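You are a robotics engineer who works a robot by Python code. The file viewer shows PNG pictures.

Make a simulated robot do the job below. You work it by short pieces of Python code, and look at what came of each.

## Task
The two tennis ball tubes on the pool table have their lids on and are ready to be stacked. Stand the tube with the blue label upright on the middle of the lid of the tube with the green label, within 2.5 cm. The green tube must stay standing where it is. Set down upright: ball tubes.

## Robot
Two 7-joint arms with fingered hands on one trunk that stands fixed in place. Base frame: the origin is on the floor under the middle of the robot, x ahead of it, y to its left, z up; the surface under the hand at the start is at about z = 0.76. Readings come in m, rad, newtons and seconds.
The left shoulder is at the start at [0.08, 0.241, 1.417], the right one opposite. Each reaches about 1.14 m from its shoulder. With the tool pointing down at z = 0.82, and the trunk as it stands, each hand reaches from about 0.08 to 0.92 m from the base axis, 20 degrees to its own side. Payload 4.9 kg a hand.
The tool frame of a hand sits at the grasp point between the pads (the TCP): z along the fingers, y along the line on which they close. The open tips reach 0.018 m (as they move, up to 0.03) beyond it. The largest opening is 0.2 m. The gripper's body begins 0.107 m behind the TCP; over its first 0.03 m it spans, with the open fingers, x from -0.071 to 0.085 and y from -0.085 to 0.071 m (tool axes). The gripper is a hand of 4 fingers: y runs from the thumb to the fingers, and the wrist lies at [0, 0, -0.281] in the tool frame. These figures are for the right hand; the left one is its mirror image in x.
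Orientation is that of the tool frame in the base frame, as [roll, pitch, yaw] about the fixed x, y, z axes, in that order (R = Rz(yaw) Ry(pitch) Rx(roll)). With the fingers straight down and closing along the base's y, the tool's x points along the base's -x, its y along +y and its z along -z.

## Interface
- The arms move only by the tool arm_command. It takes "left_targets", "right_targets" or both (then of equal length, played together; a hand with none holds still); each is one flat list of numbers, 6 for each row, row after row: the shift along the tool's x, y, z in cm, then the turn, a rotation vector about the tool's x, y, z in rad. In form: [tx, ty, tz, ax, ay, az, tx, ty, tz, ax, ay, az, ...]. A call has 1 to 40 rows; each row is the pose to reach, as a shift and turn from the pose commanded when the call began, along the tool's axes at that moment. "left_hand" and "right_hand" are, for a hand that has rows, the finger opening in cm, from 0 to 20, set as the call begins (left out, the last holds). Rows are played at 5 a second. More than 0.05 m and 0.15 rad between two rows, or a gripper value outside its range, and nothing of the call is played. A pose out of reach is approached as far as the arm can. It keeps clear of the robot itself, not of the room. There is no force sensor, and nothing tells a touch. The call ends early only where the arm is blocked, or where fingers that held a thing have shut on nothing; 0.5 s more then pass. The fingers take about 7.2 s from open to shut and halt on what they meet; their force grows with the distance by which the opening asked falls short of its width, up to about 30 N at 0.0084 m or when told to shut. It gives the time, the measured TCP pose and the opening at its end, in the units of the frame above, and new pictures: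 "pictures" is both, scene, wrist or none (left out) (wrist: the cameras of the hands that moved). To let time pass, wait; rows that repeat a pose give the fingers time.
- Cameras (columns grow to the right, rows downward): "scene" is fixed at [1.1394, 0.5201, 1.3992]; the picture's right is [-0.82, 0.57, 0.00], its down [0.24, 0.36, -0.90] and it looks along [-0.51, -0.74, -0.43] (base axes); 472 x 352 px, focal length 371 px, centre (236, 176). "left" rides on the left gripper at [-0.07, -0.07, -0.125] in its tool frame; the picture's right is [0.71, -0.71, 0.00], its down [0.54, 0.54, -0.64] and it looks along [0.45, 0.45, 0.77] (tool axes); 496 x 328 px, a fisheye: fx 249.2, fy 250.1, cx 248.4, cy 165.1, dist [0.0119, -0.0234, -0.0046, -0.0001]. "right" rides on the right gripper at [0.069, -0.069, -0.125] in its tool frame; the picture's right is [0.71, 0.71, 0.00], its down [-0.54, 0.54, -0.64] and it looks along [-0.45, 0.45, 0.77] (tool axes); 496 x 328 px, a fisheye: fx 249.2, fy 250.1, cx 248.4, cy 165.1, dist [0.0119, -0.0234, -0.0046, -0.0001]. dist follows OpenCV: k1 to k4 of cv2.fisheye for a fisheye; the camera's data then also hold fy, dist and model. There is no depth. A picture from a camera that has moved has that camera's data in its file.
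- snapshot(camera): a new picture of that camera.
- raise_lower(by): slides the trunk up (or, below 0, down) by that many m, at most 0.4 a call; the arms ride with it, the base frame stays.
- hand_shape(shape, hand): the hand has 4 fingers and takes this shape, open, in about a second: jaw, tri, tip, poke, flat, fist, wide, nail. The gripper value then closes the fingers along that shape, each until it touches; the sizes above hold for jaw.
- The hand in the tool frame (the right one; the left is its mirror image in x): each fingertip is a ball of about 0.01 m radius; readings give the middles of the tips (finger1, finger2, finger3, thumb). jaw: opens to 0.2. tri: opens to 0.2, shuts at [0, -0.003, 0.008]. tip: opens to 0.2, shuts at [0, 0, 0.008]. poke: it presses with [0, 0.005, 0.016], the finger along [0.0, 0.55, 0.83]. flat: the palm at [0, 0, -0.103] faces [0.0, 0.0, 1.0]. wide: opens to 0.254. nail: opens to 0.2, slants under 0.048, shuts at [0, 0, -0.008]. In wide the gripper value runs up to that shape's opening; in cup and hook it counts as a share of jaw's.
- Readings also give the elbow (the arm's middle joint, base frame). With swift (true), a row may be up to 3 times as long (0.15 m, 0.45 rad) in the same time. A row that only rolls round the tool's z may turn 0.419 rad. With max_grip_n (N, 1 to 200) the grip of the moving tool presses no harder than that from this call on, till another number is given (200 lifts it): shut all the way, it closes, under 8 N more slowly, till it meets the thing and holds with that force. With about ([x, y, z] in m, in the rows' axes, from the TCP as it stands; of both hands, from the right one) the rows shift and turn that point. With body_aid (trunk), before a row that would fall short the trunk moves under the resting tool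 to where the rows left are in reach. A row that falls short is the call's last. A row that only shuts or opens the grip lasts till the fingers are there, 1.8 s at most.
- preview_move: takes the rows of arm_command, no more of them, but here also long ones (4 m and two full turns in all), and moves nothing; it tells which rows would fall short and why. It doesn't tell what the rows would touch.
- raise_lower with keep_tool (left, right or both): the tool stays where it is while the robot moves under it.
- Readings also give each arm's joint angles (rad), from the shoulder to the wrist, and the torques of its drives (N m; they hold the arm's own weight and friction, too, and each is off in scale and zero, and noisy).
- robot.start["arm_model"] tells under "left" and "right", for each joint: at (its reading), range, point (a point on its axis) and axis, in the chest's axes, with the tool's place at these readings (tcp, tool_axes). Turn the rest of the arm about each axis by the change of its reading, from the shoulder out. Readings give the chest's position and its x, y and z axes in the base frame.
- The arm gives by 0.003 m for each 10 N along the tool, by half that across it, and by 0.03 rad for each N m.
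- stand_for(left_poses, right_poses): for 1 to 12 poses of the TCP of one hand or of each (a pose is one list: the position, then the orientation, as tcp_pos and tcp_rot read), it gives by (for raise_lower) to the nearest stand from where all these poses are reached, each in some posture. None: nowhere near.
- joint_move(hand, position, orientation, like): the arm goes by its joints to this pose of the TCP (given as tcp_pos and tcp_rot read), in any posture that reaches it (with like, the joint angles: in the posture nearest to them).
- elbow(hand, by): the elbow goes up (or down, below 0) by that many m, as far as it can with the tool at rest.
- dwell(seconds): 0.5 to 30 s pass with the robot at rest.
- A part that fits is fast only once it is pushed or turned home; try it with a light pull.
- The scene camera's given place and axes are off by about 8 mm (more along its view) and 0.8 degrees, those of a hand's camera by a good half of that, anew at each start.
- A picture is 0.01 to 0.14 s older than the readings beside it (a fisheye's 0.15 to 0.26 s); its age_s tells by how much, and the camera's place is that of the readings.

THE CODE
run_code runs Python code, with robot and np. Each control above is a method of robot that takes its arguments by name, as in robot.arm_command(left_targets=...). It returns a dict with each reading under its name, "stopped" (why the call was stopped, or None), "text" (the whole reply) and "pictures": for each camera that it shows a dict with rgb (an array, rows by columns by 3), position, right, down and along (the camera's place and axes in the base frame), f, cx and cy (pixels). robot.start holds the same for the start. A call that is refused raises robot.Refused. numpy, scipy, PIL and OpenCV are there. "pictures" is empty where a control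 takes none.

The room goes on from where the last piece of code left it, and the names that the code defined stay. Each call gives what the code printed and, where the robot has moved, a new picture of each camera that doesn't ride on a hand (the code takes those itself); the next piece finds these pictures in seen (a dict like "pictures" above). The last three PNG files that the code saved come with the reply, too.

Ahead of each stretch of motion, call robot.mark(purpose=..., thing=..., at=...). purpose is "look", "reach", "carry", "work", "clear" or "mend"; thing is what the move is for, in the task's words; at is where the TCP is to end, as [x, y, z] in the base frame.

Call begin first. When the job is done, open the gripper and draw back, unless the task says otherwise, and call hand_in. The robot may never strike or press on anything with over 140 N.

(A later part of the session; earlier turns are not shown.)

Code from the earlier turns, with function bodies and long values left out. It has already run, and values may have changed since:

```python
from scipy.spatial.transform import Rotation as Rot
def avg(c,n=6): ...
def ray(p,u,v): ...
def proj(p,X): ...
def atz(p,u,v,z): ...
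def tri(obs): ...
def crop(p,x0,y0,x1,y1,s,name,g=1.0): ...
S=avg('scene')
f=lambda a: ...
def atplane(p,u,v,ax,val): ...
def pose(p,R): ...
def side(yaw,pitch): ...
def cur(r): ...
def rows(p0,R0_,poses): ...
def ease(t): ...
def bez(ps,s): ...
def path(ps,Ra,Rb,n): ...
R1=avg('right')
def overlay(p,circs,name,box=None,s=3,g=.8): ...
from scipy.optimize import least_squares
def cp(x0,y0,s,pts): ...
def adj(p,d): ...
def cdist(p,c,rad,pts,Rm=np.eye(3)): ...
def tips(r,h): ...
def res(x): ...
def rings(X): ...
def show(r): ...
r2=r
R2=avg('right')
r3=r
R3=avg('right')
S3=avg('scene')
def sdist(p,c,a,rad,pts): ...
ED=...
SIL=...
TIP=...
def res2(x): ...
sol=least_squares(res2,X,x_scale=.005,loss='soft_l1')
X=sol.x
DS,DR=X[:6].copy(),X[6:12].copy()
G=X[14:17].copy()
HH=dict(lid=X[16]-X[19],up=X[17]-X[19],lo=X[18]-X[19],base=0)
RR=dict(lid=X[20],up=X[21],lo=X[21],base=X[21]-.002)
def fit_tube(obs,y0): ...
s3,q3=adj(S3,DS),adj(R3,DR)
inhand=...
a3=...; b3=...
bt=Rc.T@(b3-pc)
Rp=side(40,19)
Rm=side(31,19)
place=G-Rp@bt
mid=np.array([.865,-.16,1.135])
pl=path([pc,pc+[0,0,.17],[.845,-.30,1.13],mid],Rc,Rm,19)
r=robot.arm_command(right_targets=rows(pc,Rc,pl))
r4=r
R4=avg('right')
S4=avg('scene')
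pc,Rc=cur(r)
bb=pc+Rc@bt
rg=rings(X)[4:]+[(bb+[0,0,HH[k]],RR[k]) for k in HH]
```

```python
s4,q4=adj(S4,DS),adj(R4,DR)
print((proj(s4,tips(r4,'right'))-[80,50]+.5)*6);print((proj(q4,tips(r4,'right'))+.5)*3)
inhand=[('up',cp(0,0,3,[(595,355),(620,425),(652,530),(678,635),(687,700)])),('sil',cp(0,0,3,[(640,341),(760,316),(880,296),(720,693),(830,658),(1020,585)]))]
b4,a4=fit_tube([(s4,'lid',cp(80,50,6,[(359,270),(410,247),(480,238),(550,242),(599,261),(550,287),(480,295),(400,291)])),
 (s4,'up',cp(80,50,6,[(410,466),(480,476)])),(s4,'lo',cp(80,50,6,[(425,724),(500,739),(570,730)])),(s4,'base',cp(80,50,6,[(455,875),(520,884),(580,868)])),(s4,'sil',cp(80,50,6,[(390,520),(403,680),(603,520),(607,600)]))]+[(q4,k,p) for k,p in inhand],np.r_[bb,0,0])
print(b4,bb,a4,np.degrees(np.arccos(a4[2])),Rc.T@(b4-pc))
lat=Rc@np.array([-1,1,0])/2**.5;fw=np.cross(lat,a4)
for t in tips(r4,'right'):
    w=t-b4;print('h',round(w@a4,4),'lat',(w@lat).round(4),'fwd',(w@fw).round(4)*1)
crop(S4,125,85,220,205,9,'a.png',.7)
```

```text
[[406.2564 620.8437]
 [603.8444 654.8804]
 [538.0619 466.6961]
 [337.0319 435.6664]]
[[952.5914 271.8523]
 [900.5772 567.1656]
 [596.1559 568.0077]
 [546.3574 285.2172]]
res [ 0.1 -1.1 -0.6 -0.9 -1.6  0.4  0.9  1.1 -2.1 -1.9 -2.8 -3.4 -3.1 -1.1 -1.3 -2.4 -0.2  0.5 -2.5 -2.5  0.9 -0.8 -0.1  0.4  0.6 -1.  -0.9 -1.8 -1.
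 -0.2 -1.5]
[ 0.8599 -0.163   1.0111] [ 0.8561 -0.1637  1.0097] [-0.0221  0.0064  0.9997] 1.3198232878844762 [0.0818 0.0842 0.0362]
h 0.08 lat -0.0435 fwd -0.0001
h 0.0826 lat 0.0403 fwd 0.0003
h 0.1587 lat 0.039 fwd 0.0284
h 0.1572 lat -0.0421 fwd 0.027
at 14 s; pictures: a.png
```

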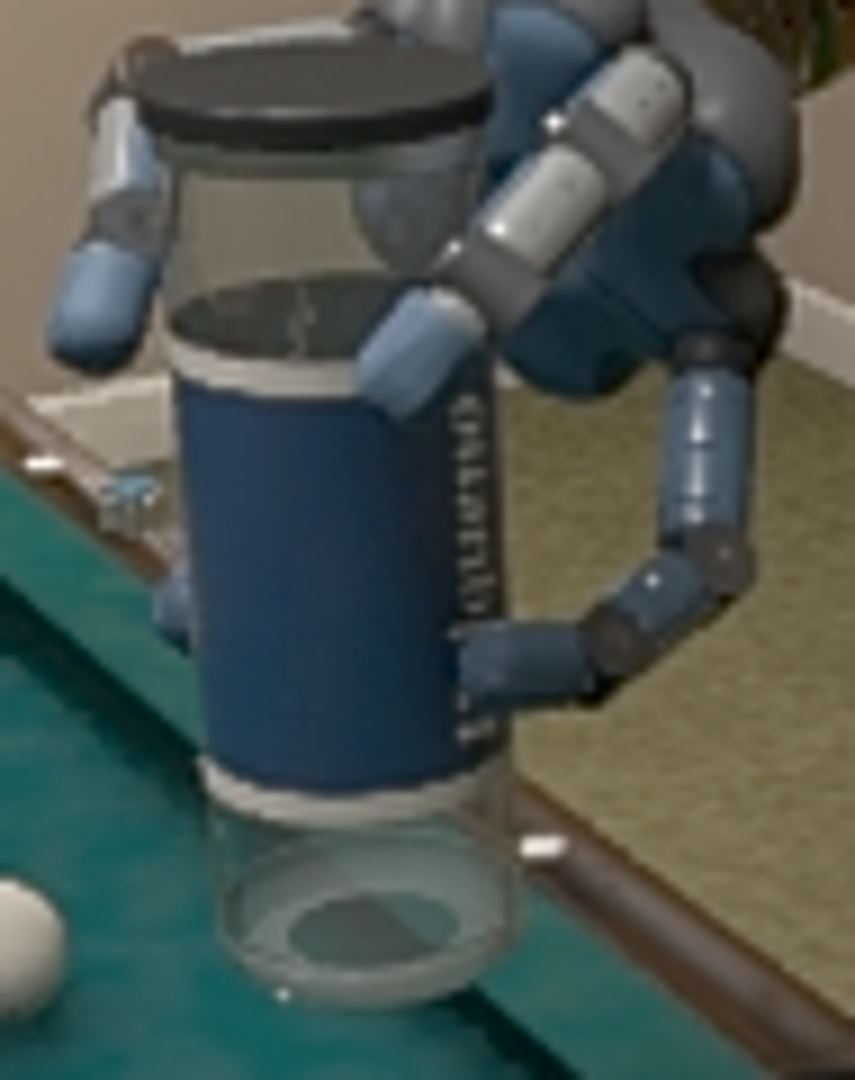

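```python
bt=Rc.T@(b4-pc)
Rp=side(38,20);place=G-Rp@bt;hov=place+[0,0,.025];print(place)
robot.mark(purpose='carry',thing='tube with the blue label',at=place.tolist())
r=robot.arm_command(right_targets=rows(pc,Rc,path([pc,(pc+hov)/2+[0,.04,.02],hov],Rc,Rp,14)));show(r)
r5=r;R5=avg('right');S5=avg('scene');L5=avg('left')
pc,Rc=cur(r);bb=pc+Rc@bt;print(bb)
rg=rings(X)[4:]+[(bb+[0,0,HH[k]],RR[k]) for k in HH]
overlay(adj(R5,DR),rg,'a.png');overlay(adj(S5,DS),rg,'b.png',(140,120,300,340),5);crop(S5,175,215,260,310,12,'c.png',.6)
```

```text
[0.9063 0.1026 1.0979]
stopped None
time_s 17.0
right_tcp_pos [0.9053, 0.1027, 1.1253]
right_tcp_rot [-2.043, 0.728, -1.237]
right_grip_width 0.0965
right_fingertips [[0.0579, -0.0011, 0.0074], [-0.0011, 0.0583, 0.0085], [-0.0576, -0.0001, 0.0089], [0.0001, -0.0571, 0.0076]]
right_joint torques [-2.33, 30.59, 17.69, 4.63, -0.85, 1.69, 0.15]
right_elbow [0.4539, -0.4001, 1.2288]
left_tcp_pos [0.7513, 0.1727, 1.3015]
[0.8997 0.1005 1.0026]
at 17 s; pictures: scene, a.png, b.png, c.png
```

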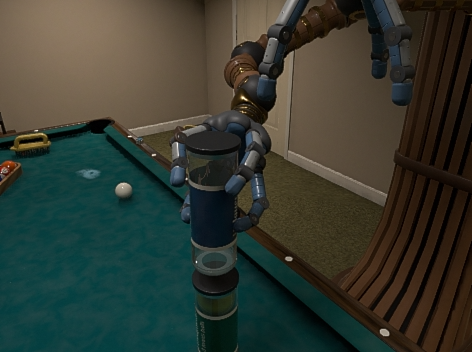

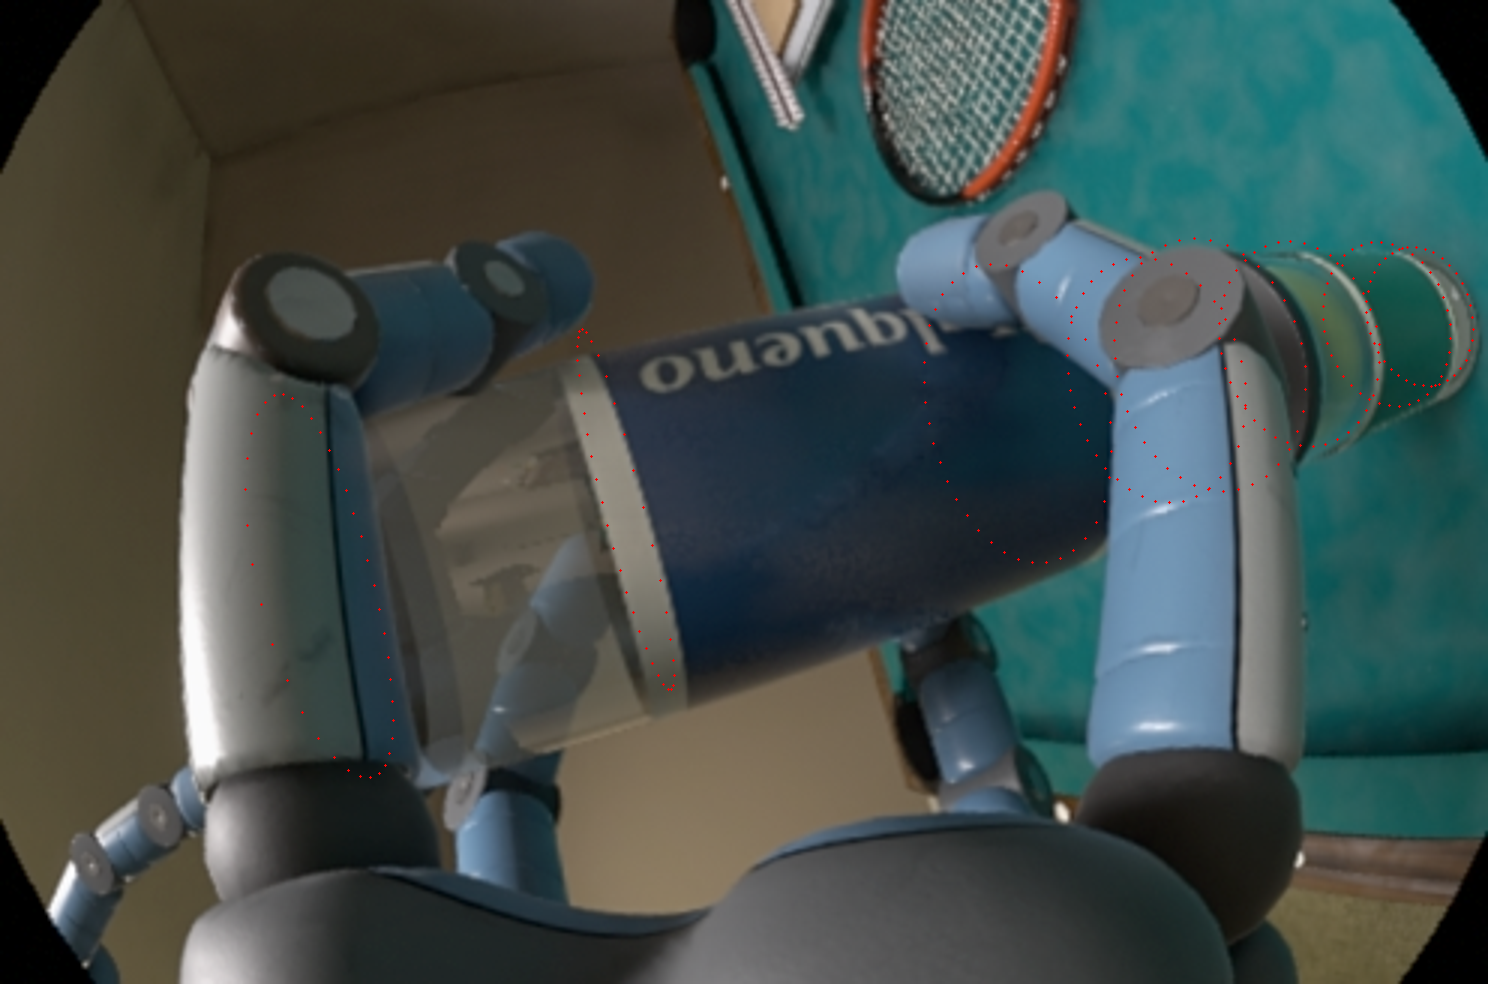

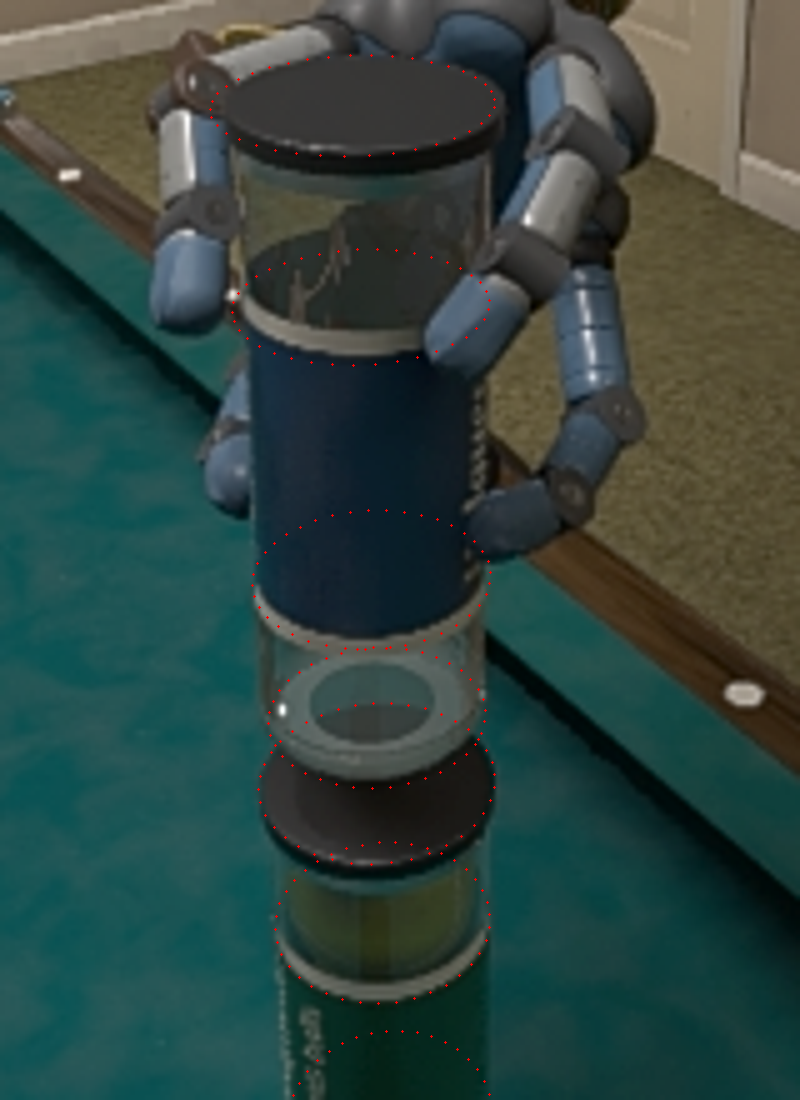

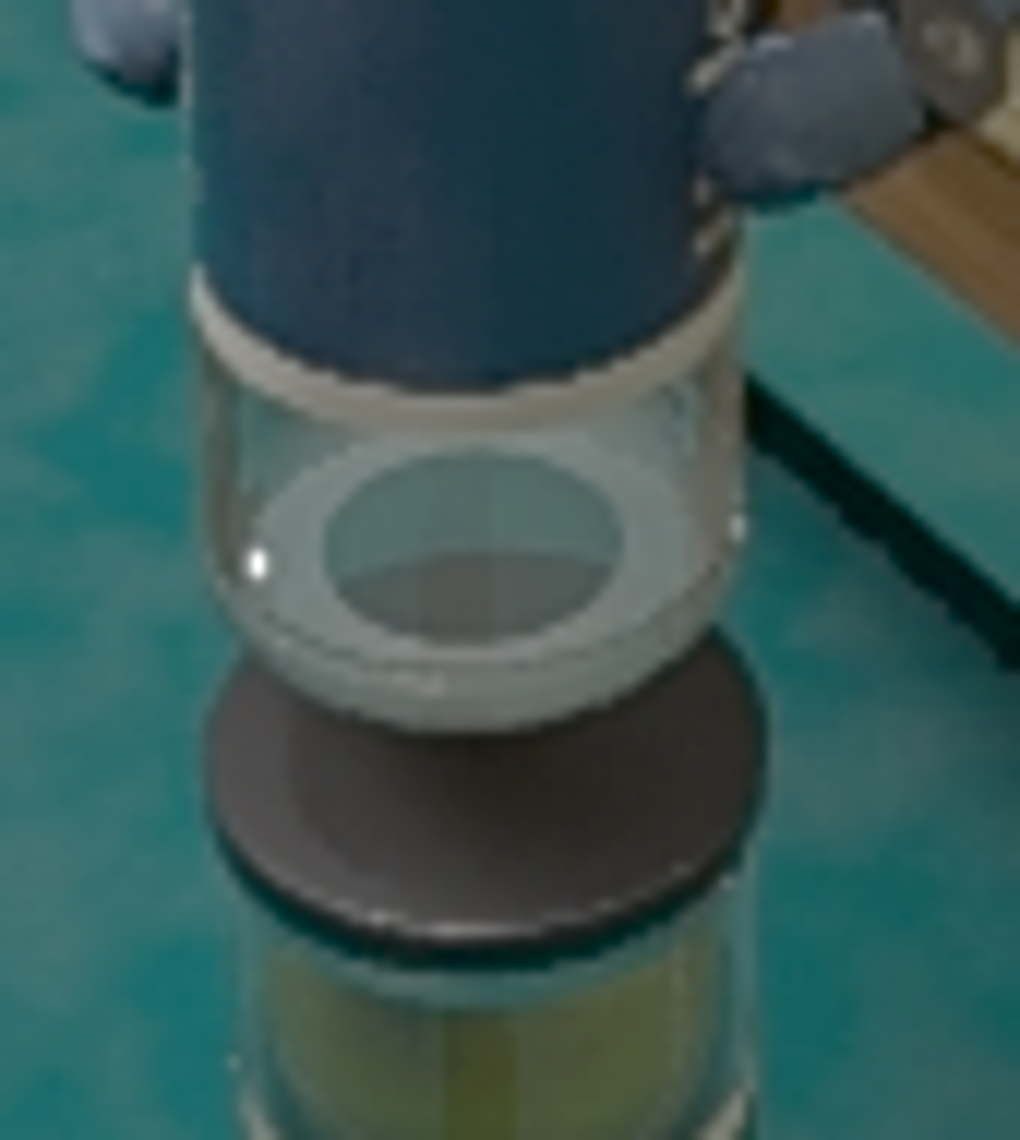

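```python
s5,q5=adj(S5,DS),adj(R5,DR)
OB=[('s','b','lid',cp(140,120,5,[(225,105),(270,70),(365,55),(455,68),(505,104),(460,143),(365,157),(270,143)])),
('s','b','up',cp(140,120,5,[(280,337),(365,355),(410,351)])),
('s','b','lo',cp(175,215,12,[(260,335),(370,385),(470,394),(570,378),(680,322)])),
('s','b','base',cp(175,215,12,[(330,698),(470,735),(610,700)])),
('s','b','sil',cp(175,215,12,[(186,150),(192,290),(745,270),(745,400)])),
('s','b','sil',cp(140,120,5,[(240,270),(493,190)])),
('s','g','lid',cp(175,215,12,[(206,755),(290,888),(480,940),(680,875),(768,735),(480,550)])),
('r','b','up',cp(0,0,3,[(597,358),(625,435),(655,535),(679,635),(687,700)])),
('r','b','sil',cp(0,0,3,[(640,345),(760,320),(880,298),(720,695),(830,660),(1020,586)])),
('r','g','lid',cp(0,0,3,[(1270,282),(1295,330),(1307,390)])),
('r','g','up',cp(0,0,3,[(1330,262),(1368,305),(1383,360),(1368,422)])),
('r','g','sil',cp(0,0,3,[(1300,251),(1370,250),(1350,443),(1400,418)]))]
def rs(y):
    M=Rot.from_rotvec([y[3],y[4],0]).as_matrix();cam={'s':s5,'r':adj(q5,y[5:11])}
    g=G+y[11:14];H=dict(HH);H['up']+=y[14];H['lo']+=y[15];H['lid']+=y[18];Q={k:v+y[16] for k,v in RR.items()};Q['lid']=RR['lid']+y[17]
    o=list(y[5:8]/.002)+list(y[8:11]/.008)+list(y[11:14]/.002)+list(y[14:16]/.004)+list(y[16:19]/.001)
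    for c,t,k,pts in OB:
        p=cam[c]
        if t=='b': e=sdist(p,y[:3]+.1*M[:,2],M[:,2],Q['up'],pts) if k=='sil' else cdist(p,y[:3]+H[k]*M[:,2],Q[k],pts,M)
        else: e=sdist(p,g-[0,0,.1],np.array([0,0,1.]),Q['up'],pts) if k=='sil' else cdist(p,g+[0,0,HH[k]-HH['lid']],Q[k],pts)
        o+=list(np.array(e)/(.35 if c=='s' else .8))
    return np.array(o)
s=least_squares(rs,np.r_[bb,np.zeros(16)],x_scale=.005,loss='soft_l1');y=s.x
print(s.fun.round(1));print(y);off=y[:3]-(G+y[11:14]);print('offset',off,'tilt rotvec deg',np.degrees(y[3:5]))
print('hand rot error',np.degrees(Rot.from_matrix(Rc@Rp.T).as_rotvec()))
```

```text
[-0.2 -0.5 -1.4  0.2 -1.7 -0.6  0.   0.3 -0.   0.5  0.4 -0.8 -0.3 -0.5 -0.3 -0.3  0.5 -0.4  0.   0.1  0.3 -0.4 -1.3  0.2  0.2 -0.9  0.7  0.8  0.
 -1.7 -1.4  1.1 -0.2  0.2  0.3 -0.2  0.6  0.4 -0.8 -0.   0.   1.1 -0.   0.   0.7  0.4 -0.2  0.3  0.2 -0.5 -0.2 -0.3 -0.4 -0.   0.4 -1.4  0.6 -1.
 -0.8  0.3  0.   0.3  0.7  0.4  0.5  0.7  0.4]
[ 0.8987  0.0957  1.0018 -0.018  -0.0164 -0.0005 -0.001  -0.0028  0.0019 -0.0137 -0.0044  0.0001  0.0007 -0.      0.002   0.0015 -0.0008 -0.0003
 -0.0005]
offset [-0.0018 -0.0051  0.0266] tilt rotvec deg [-1.034  -0.9414]
hand rot error [ 0.1106 -0.1048 -0.1135]
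at 17 s; pictures: none, as the robot has not moved
```

```python
b5=y[:3].copy();bt=Rc.T@(b5-pc)
Rp2=Rot.from_rotvec([-y[3],-y[4],0]).as_matrix()@Rc
goal=b5-off*np.array([.85,.85,1])-[0,0,.0008]
place=goal-Rp2@bt;print(place)
robot.mark(purpose='carry',thing='tube with the blue label',at=place.tolist())
r=robot.arm_command(right_targets=rows(pc,Rc,path([pc,place+[0,0,.014],place],Rc,Rp2,9)));show(r)
r6=r;R6=avg('right');S6=avg('scene')
pc,Rc=cur(r);bb=pc+Rc@bt;print(bb)
rg=rings(X)[4:]+[(G+[0,0,HH[k]],RR[k]) for k in HH]
overlay(adj(R6,DR),rg,'a.png');overlay(adj(S6,DS),rg,'b.png',(140,120,300,340),5);crop(S6,175,215,260,310,12,'c.png',.6)
```

```text
[0.9089 0.1048 1.0979]
stopped None
time_s 19.1
right_tcp_pos [0.9075, 0.1056, 1.0984]
right_tcp_rot [-2.058, 0.746, -1.245]
right_grip_width 0.0957
right_fingertips [[0.0579, -0.0011, 0.0074], [-0.0008, 0.0582, 0.0081], [-0.0576, -0.0001, 0.0089], [0.0001, -0.0571, 0.0076]]
right_joint torques [-3.18, 29.23, 15.88, 4.41, -0.48, 1.21, 0.17]
right_elbow [0.4513, -0.392, 1.2152]
left_tcp_pos [0.7512, 0.1728, 1.3016]
[0.8989 0.1003 0.9749]
at 19 s; pictures: scene, a.png, b.png, c.png
```

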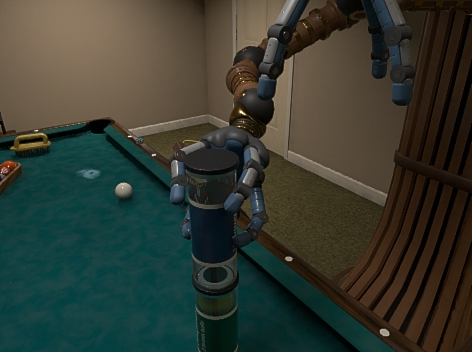

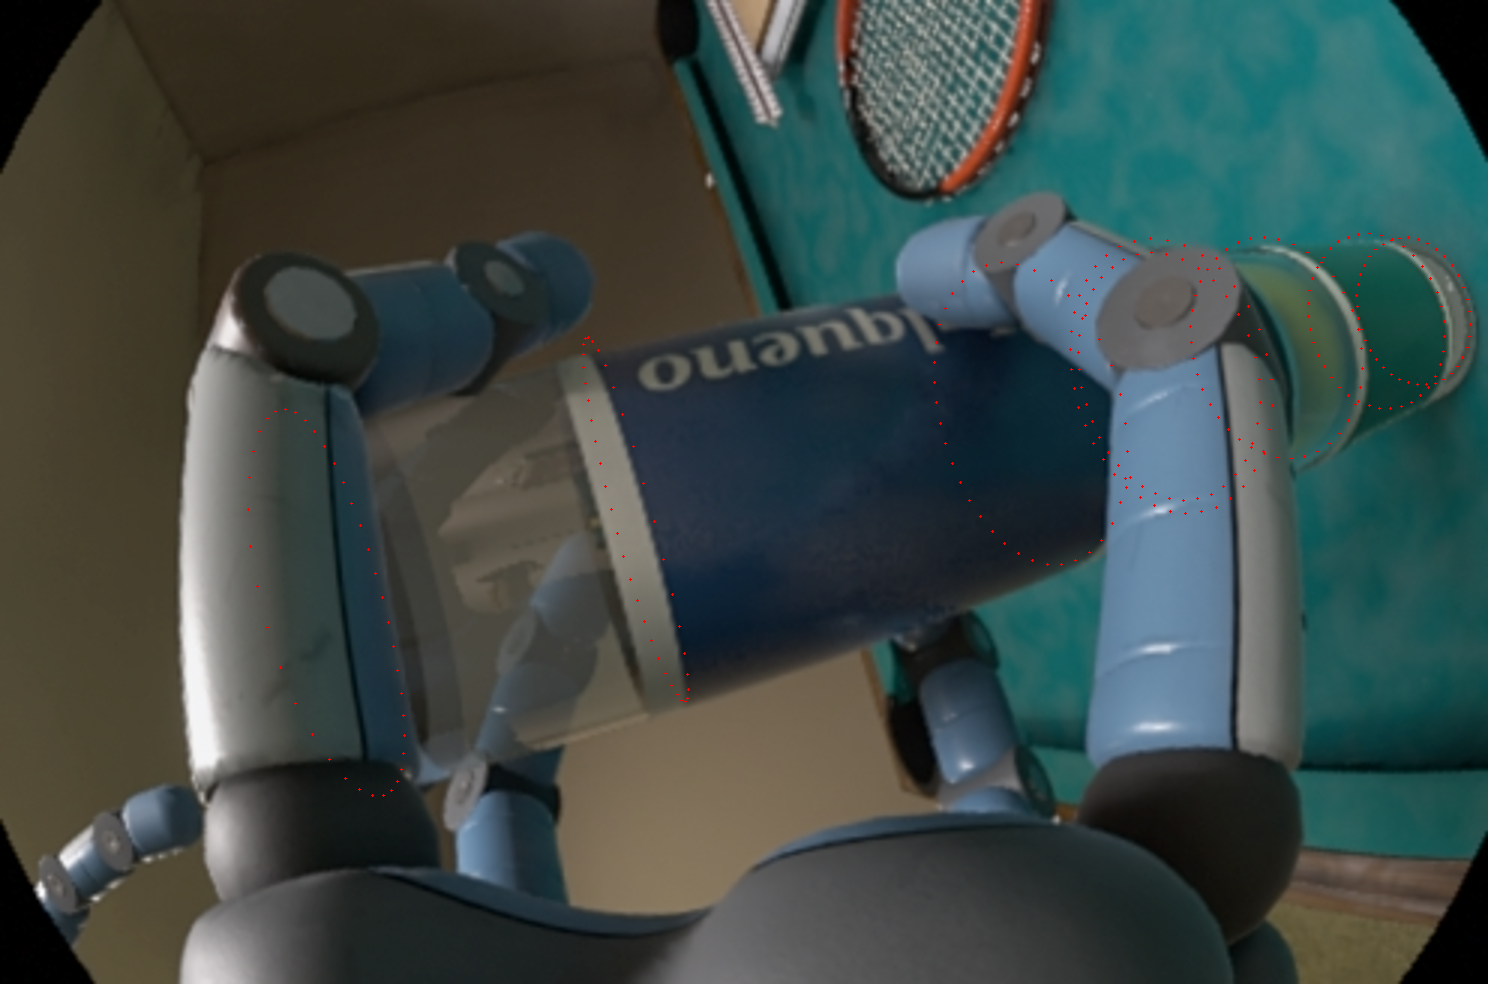

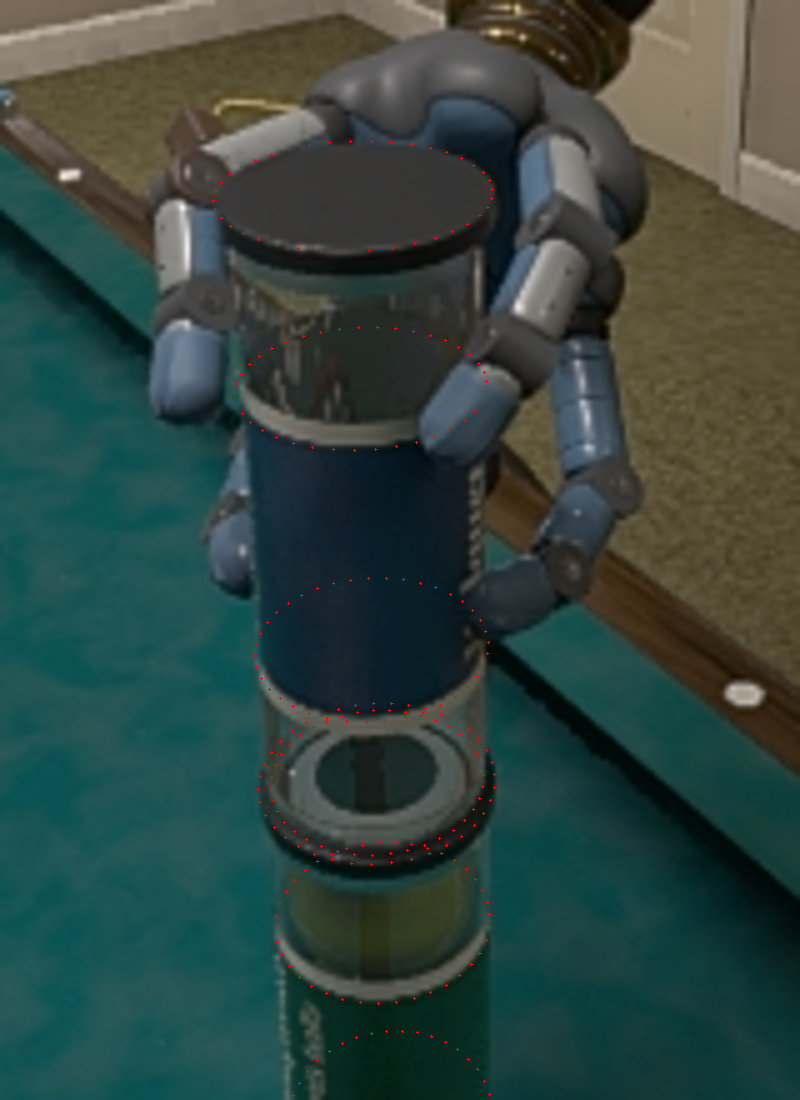

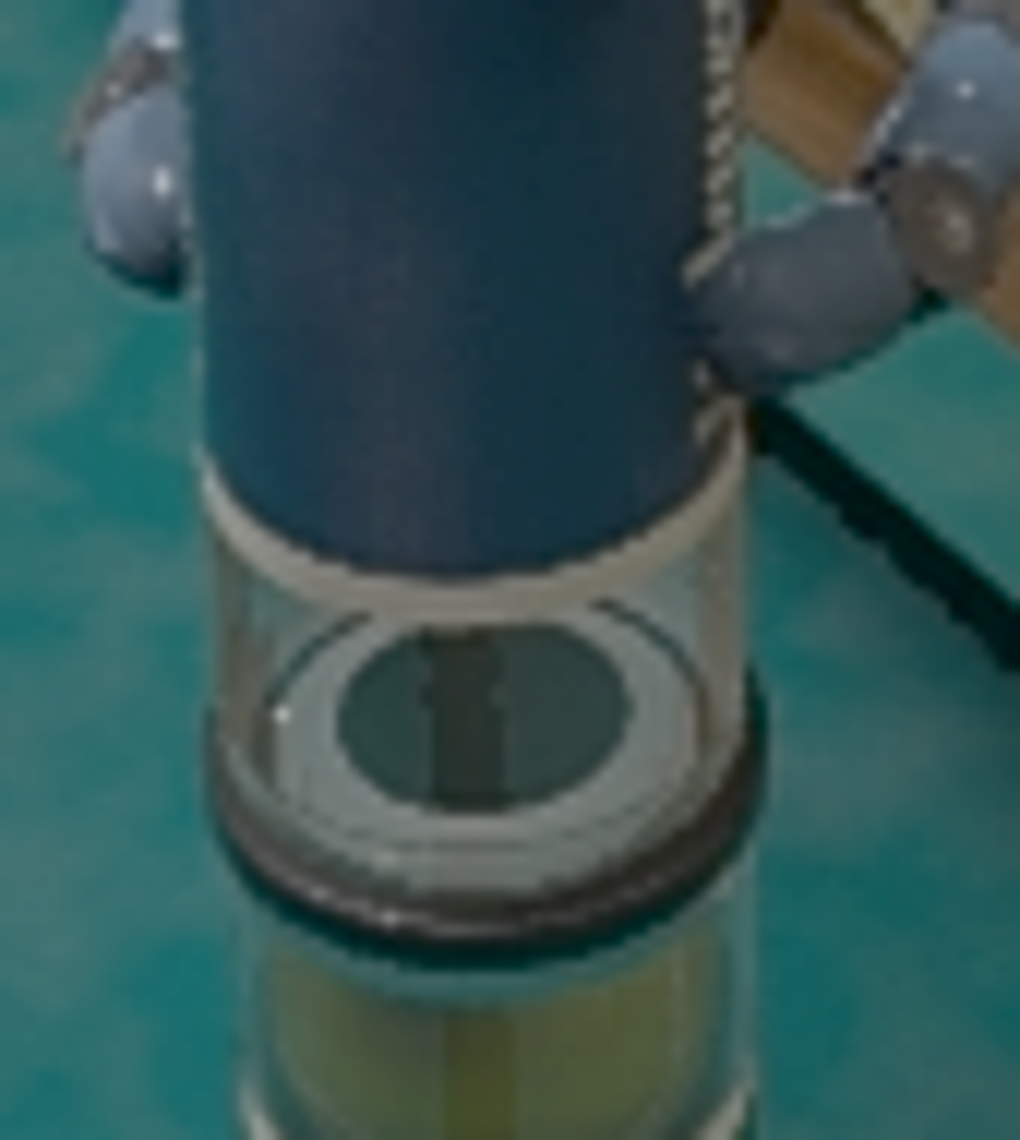

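```python
back=np.array([Rc[0,2],Rc[1,2],0]);back/=np.linalg.norm(back)
end=pc-.19*back+[0,-.05,0]
robot.mark(purpose='clear',thing='tube with the blue label',at=end.tolist())
r=robot.arm_command(right_targets=[0.]*12,right_hand=17);show(r)
R7=avg('right');S7=avg('scene')
overlay(adj(R7,DR),rg,'a.png');overlay(adj(S7,DS),rg,'b.png',(140,120,300,340),5)
```

```text
stopped None
time_s 20.9
right_tcp_pos [0.9081, 0.1053, 1.0986]
right_tcp_rot [-2.06, 0.752, -1.246]
right_grip_width 0.1708
right_fingertips [[0.0934, -0.0003, 0.0085], [-0.0001, 0.095, 0.0084], [-0.0942, 0.0002, 0.0088], [-0.0003, -0.0947, 0.0088]]
right_joint torques [-2.41, 30.77, 16.97, 5.12, -0.74, 1.61, 0.14]
right_elbow [0.4512, -0.3923, 1.2134]
left_tcp_pos [0.7515, 0.1728, 1.3014]
at 21 s; pictures: scene, a.png, b.png
```

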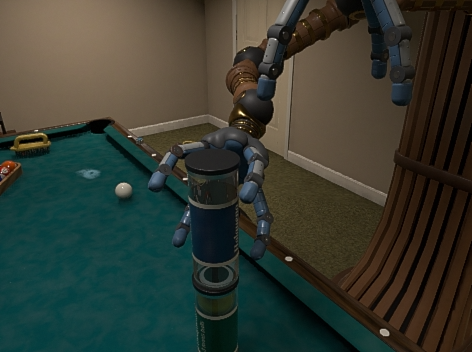

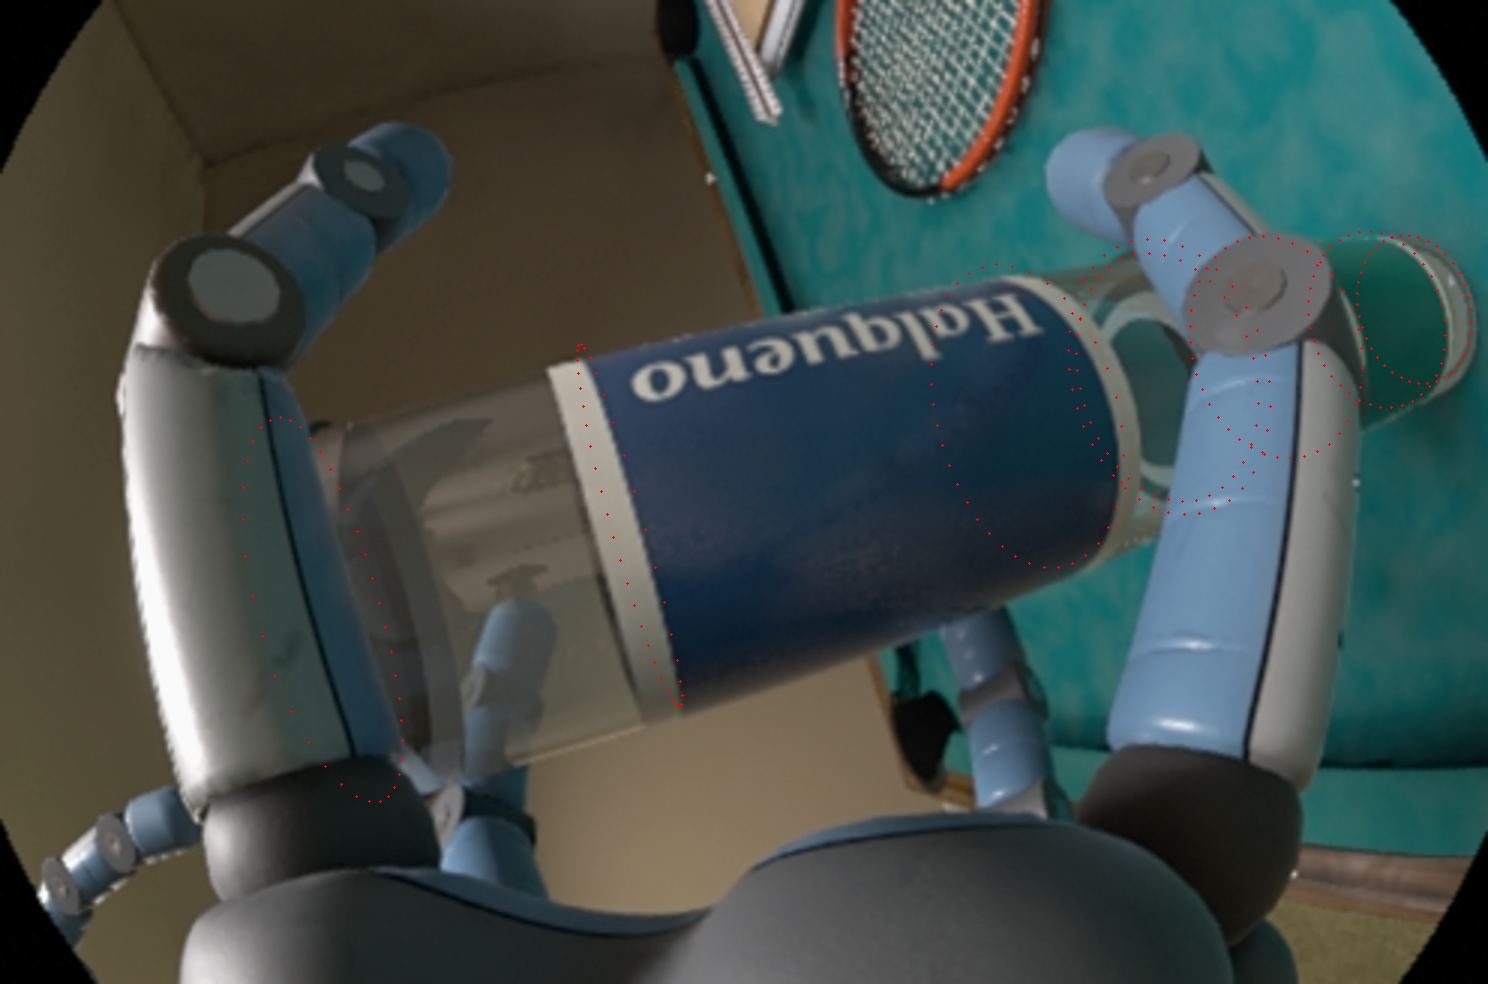

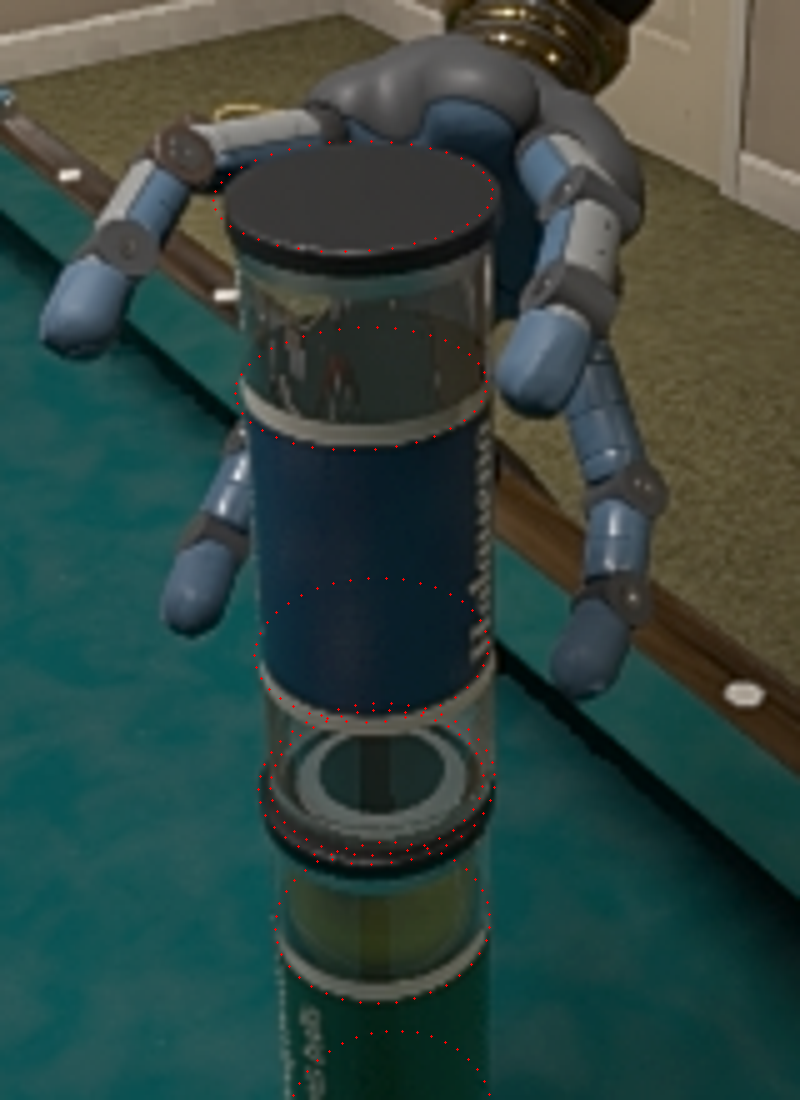

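```python
pc,Rc=cur(r)
end=pc-.19*back+[0,-.04,-.01]
rw=rows(pc,Rc,path([pc,pc-.08*back,pc-.16*back,end],Rc,Rc,12))
pv=robot.preview_move(right_targets=rw)['text'];print(pv)
if 'every row is in reach' in pv:
    robot.mark(purpose='clear',thing='tube with the blue label',at=end.tolist())
    r=robot.arm_command(right_targets=rw,right_hand=20);show(r)
    R8=avg('right');S8=avg('scene')
    overlay(adj(R8,DR),rg,'a.png');overlay(adj(S8,DS),rg,'b.png')
```

```text
every row is in reach
right fingertips at the last pose, as now bent (base frame): [[0.788, -0.113, 1.02], [0.705, -0.008, 1.023], [0.744, 0.018, 1.148], [0.827, -0.087, 1.145]]
stopped None
time_s 23.7
right_tcp_pos [0.7618, -0.0532, 1.0868]
right_tcp_rot [-2.059, 0.755, -1.244]
right_grip_width 0.1998
right_fingertips [[0.1105, 0.0005, 0.008], [0.0, 0.1091, 0.0085], [-0.1101, 0.0008, 0.009], [0.0004, -0.1088, 0.0074]]
right_joint torques [-2.69, 21.34, 15.85, 5.73, -0.55, 1.75, 0.15]
right_elbow [0.3057, -0.5516, 1.1857]
left_tcp_pos [0.7514, 0.1729, 1.3014]
at 24 s; pictures: scene, a.png, b.png
```

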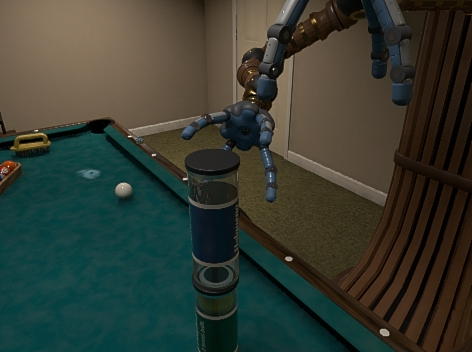

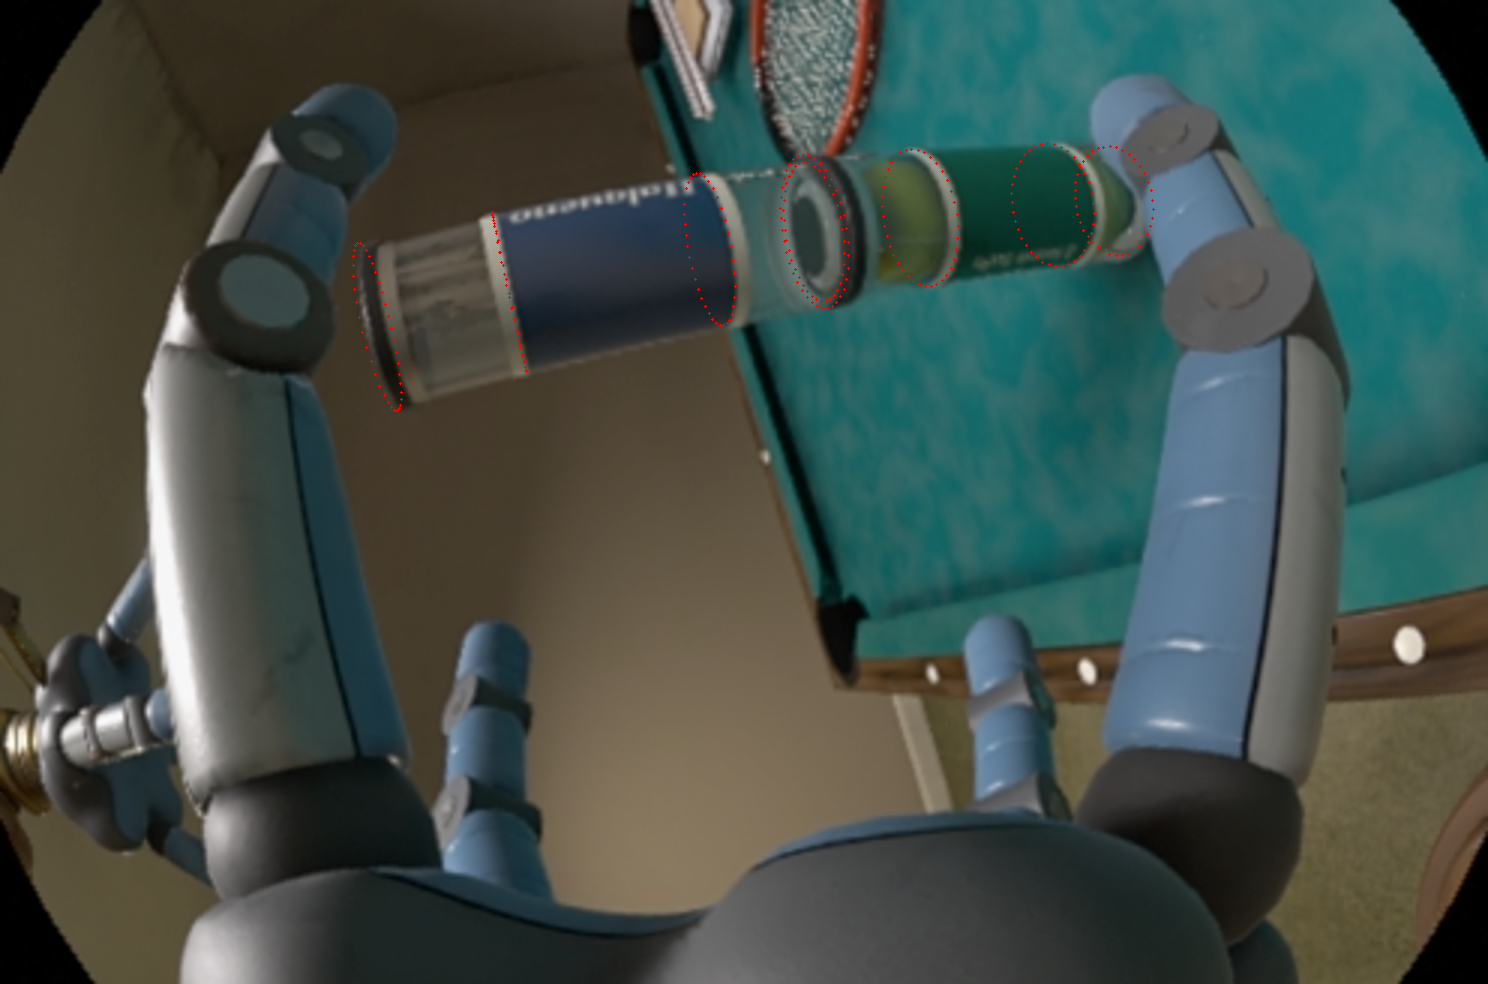

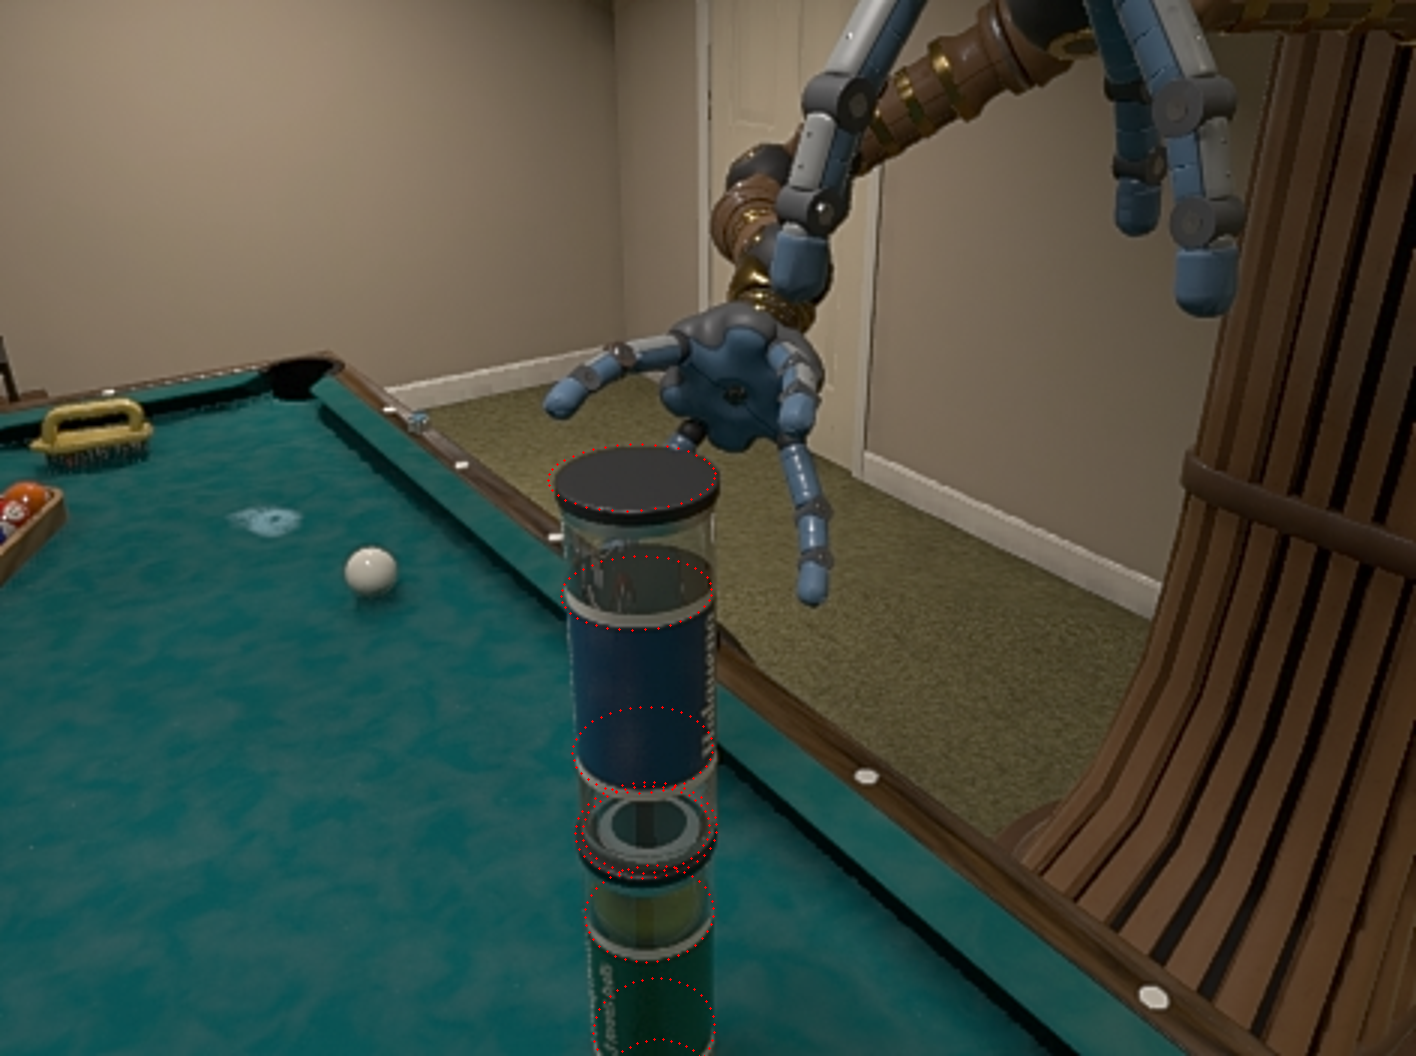

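Request:
hand_in()

```text
Handed in.
```

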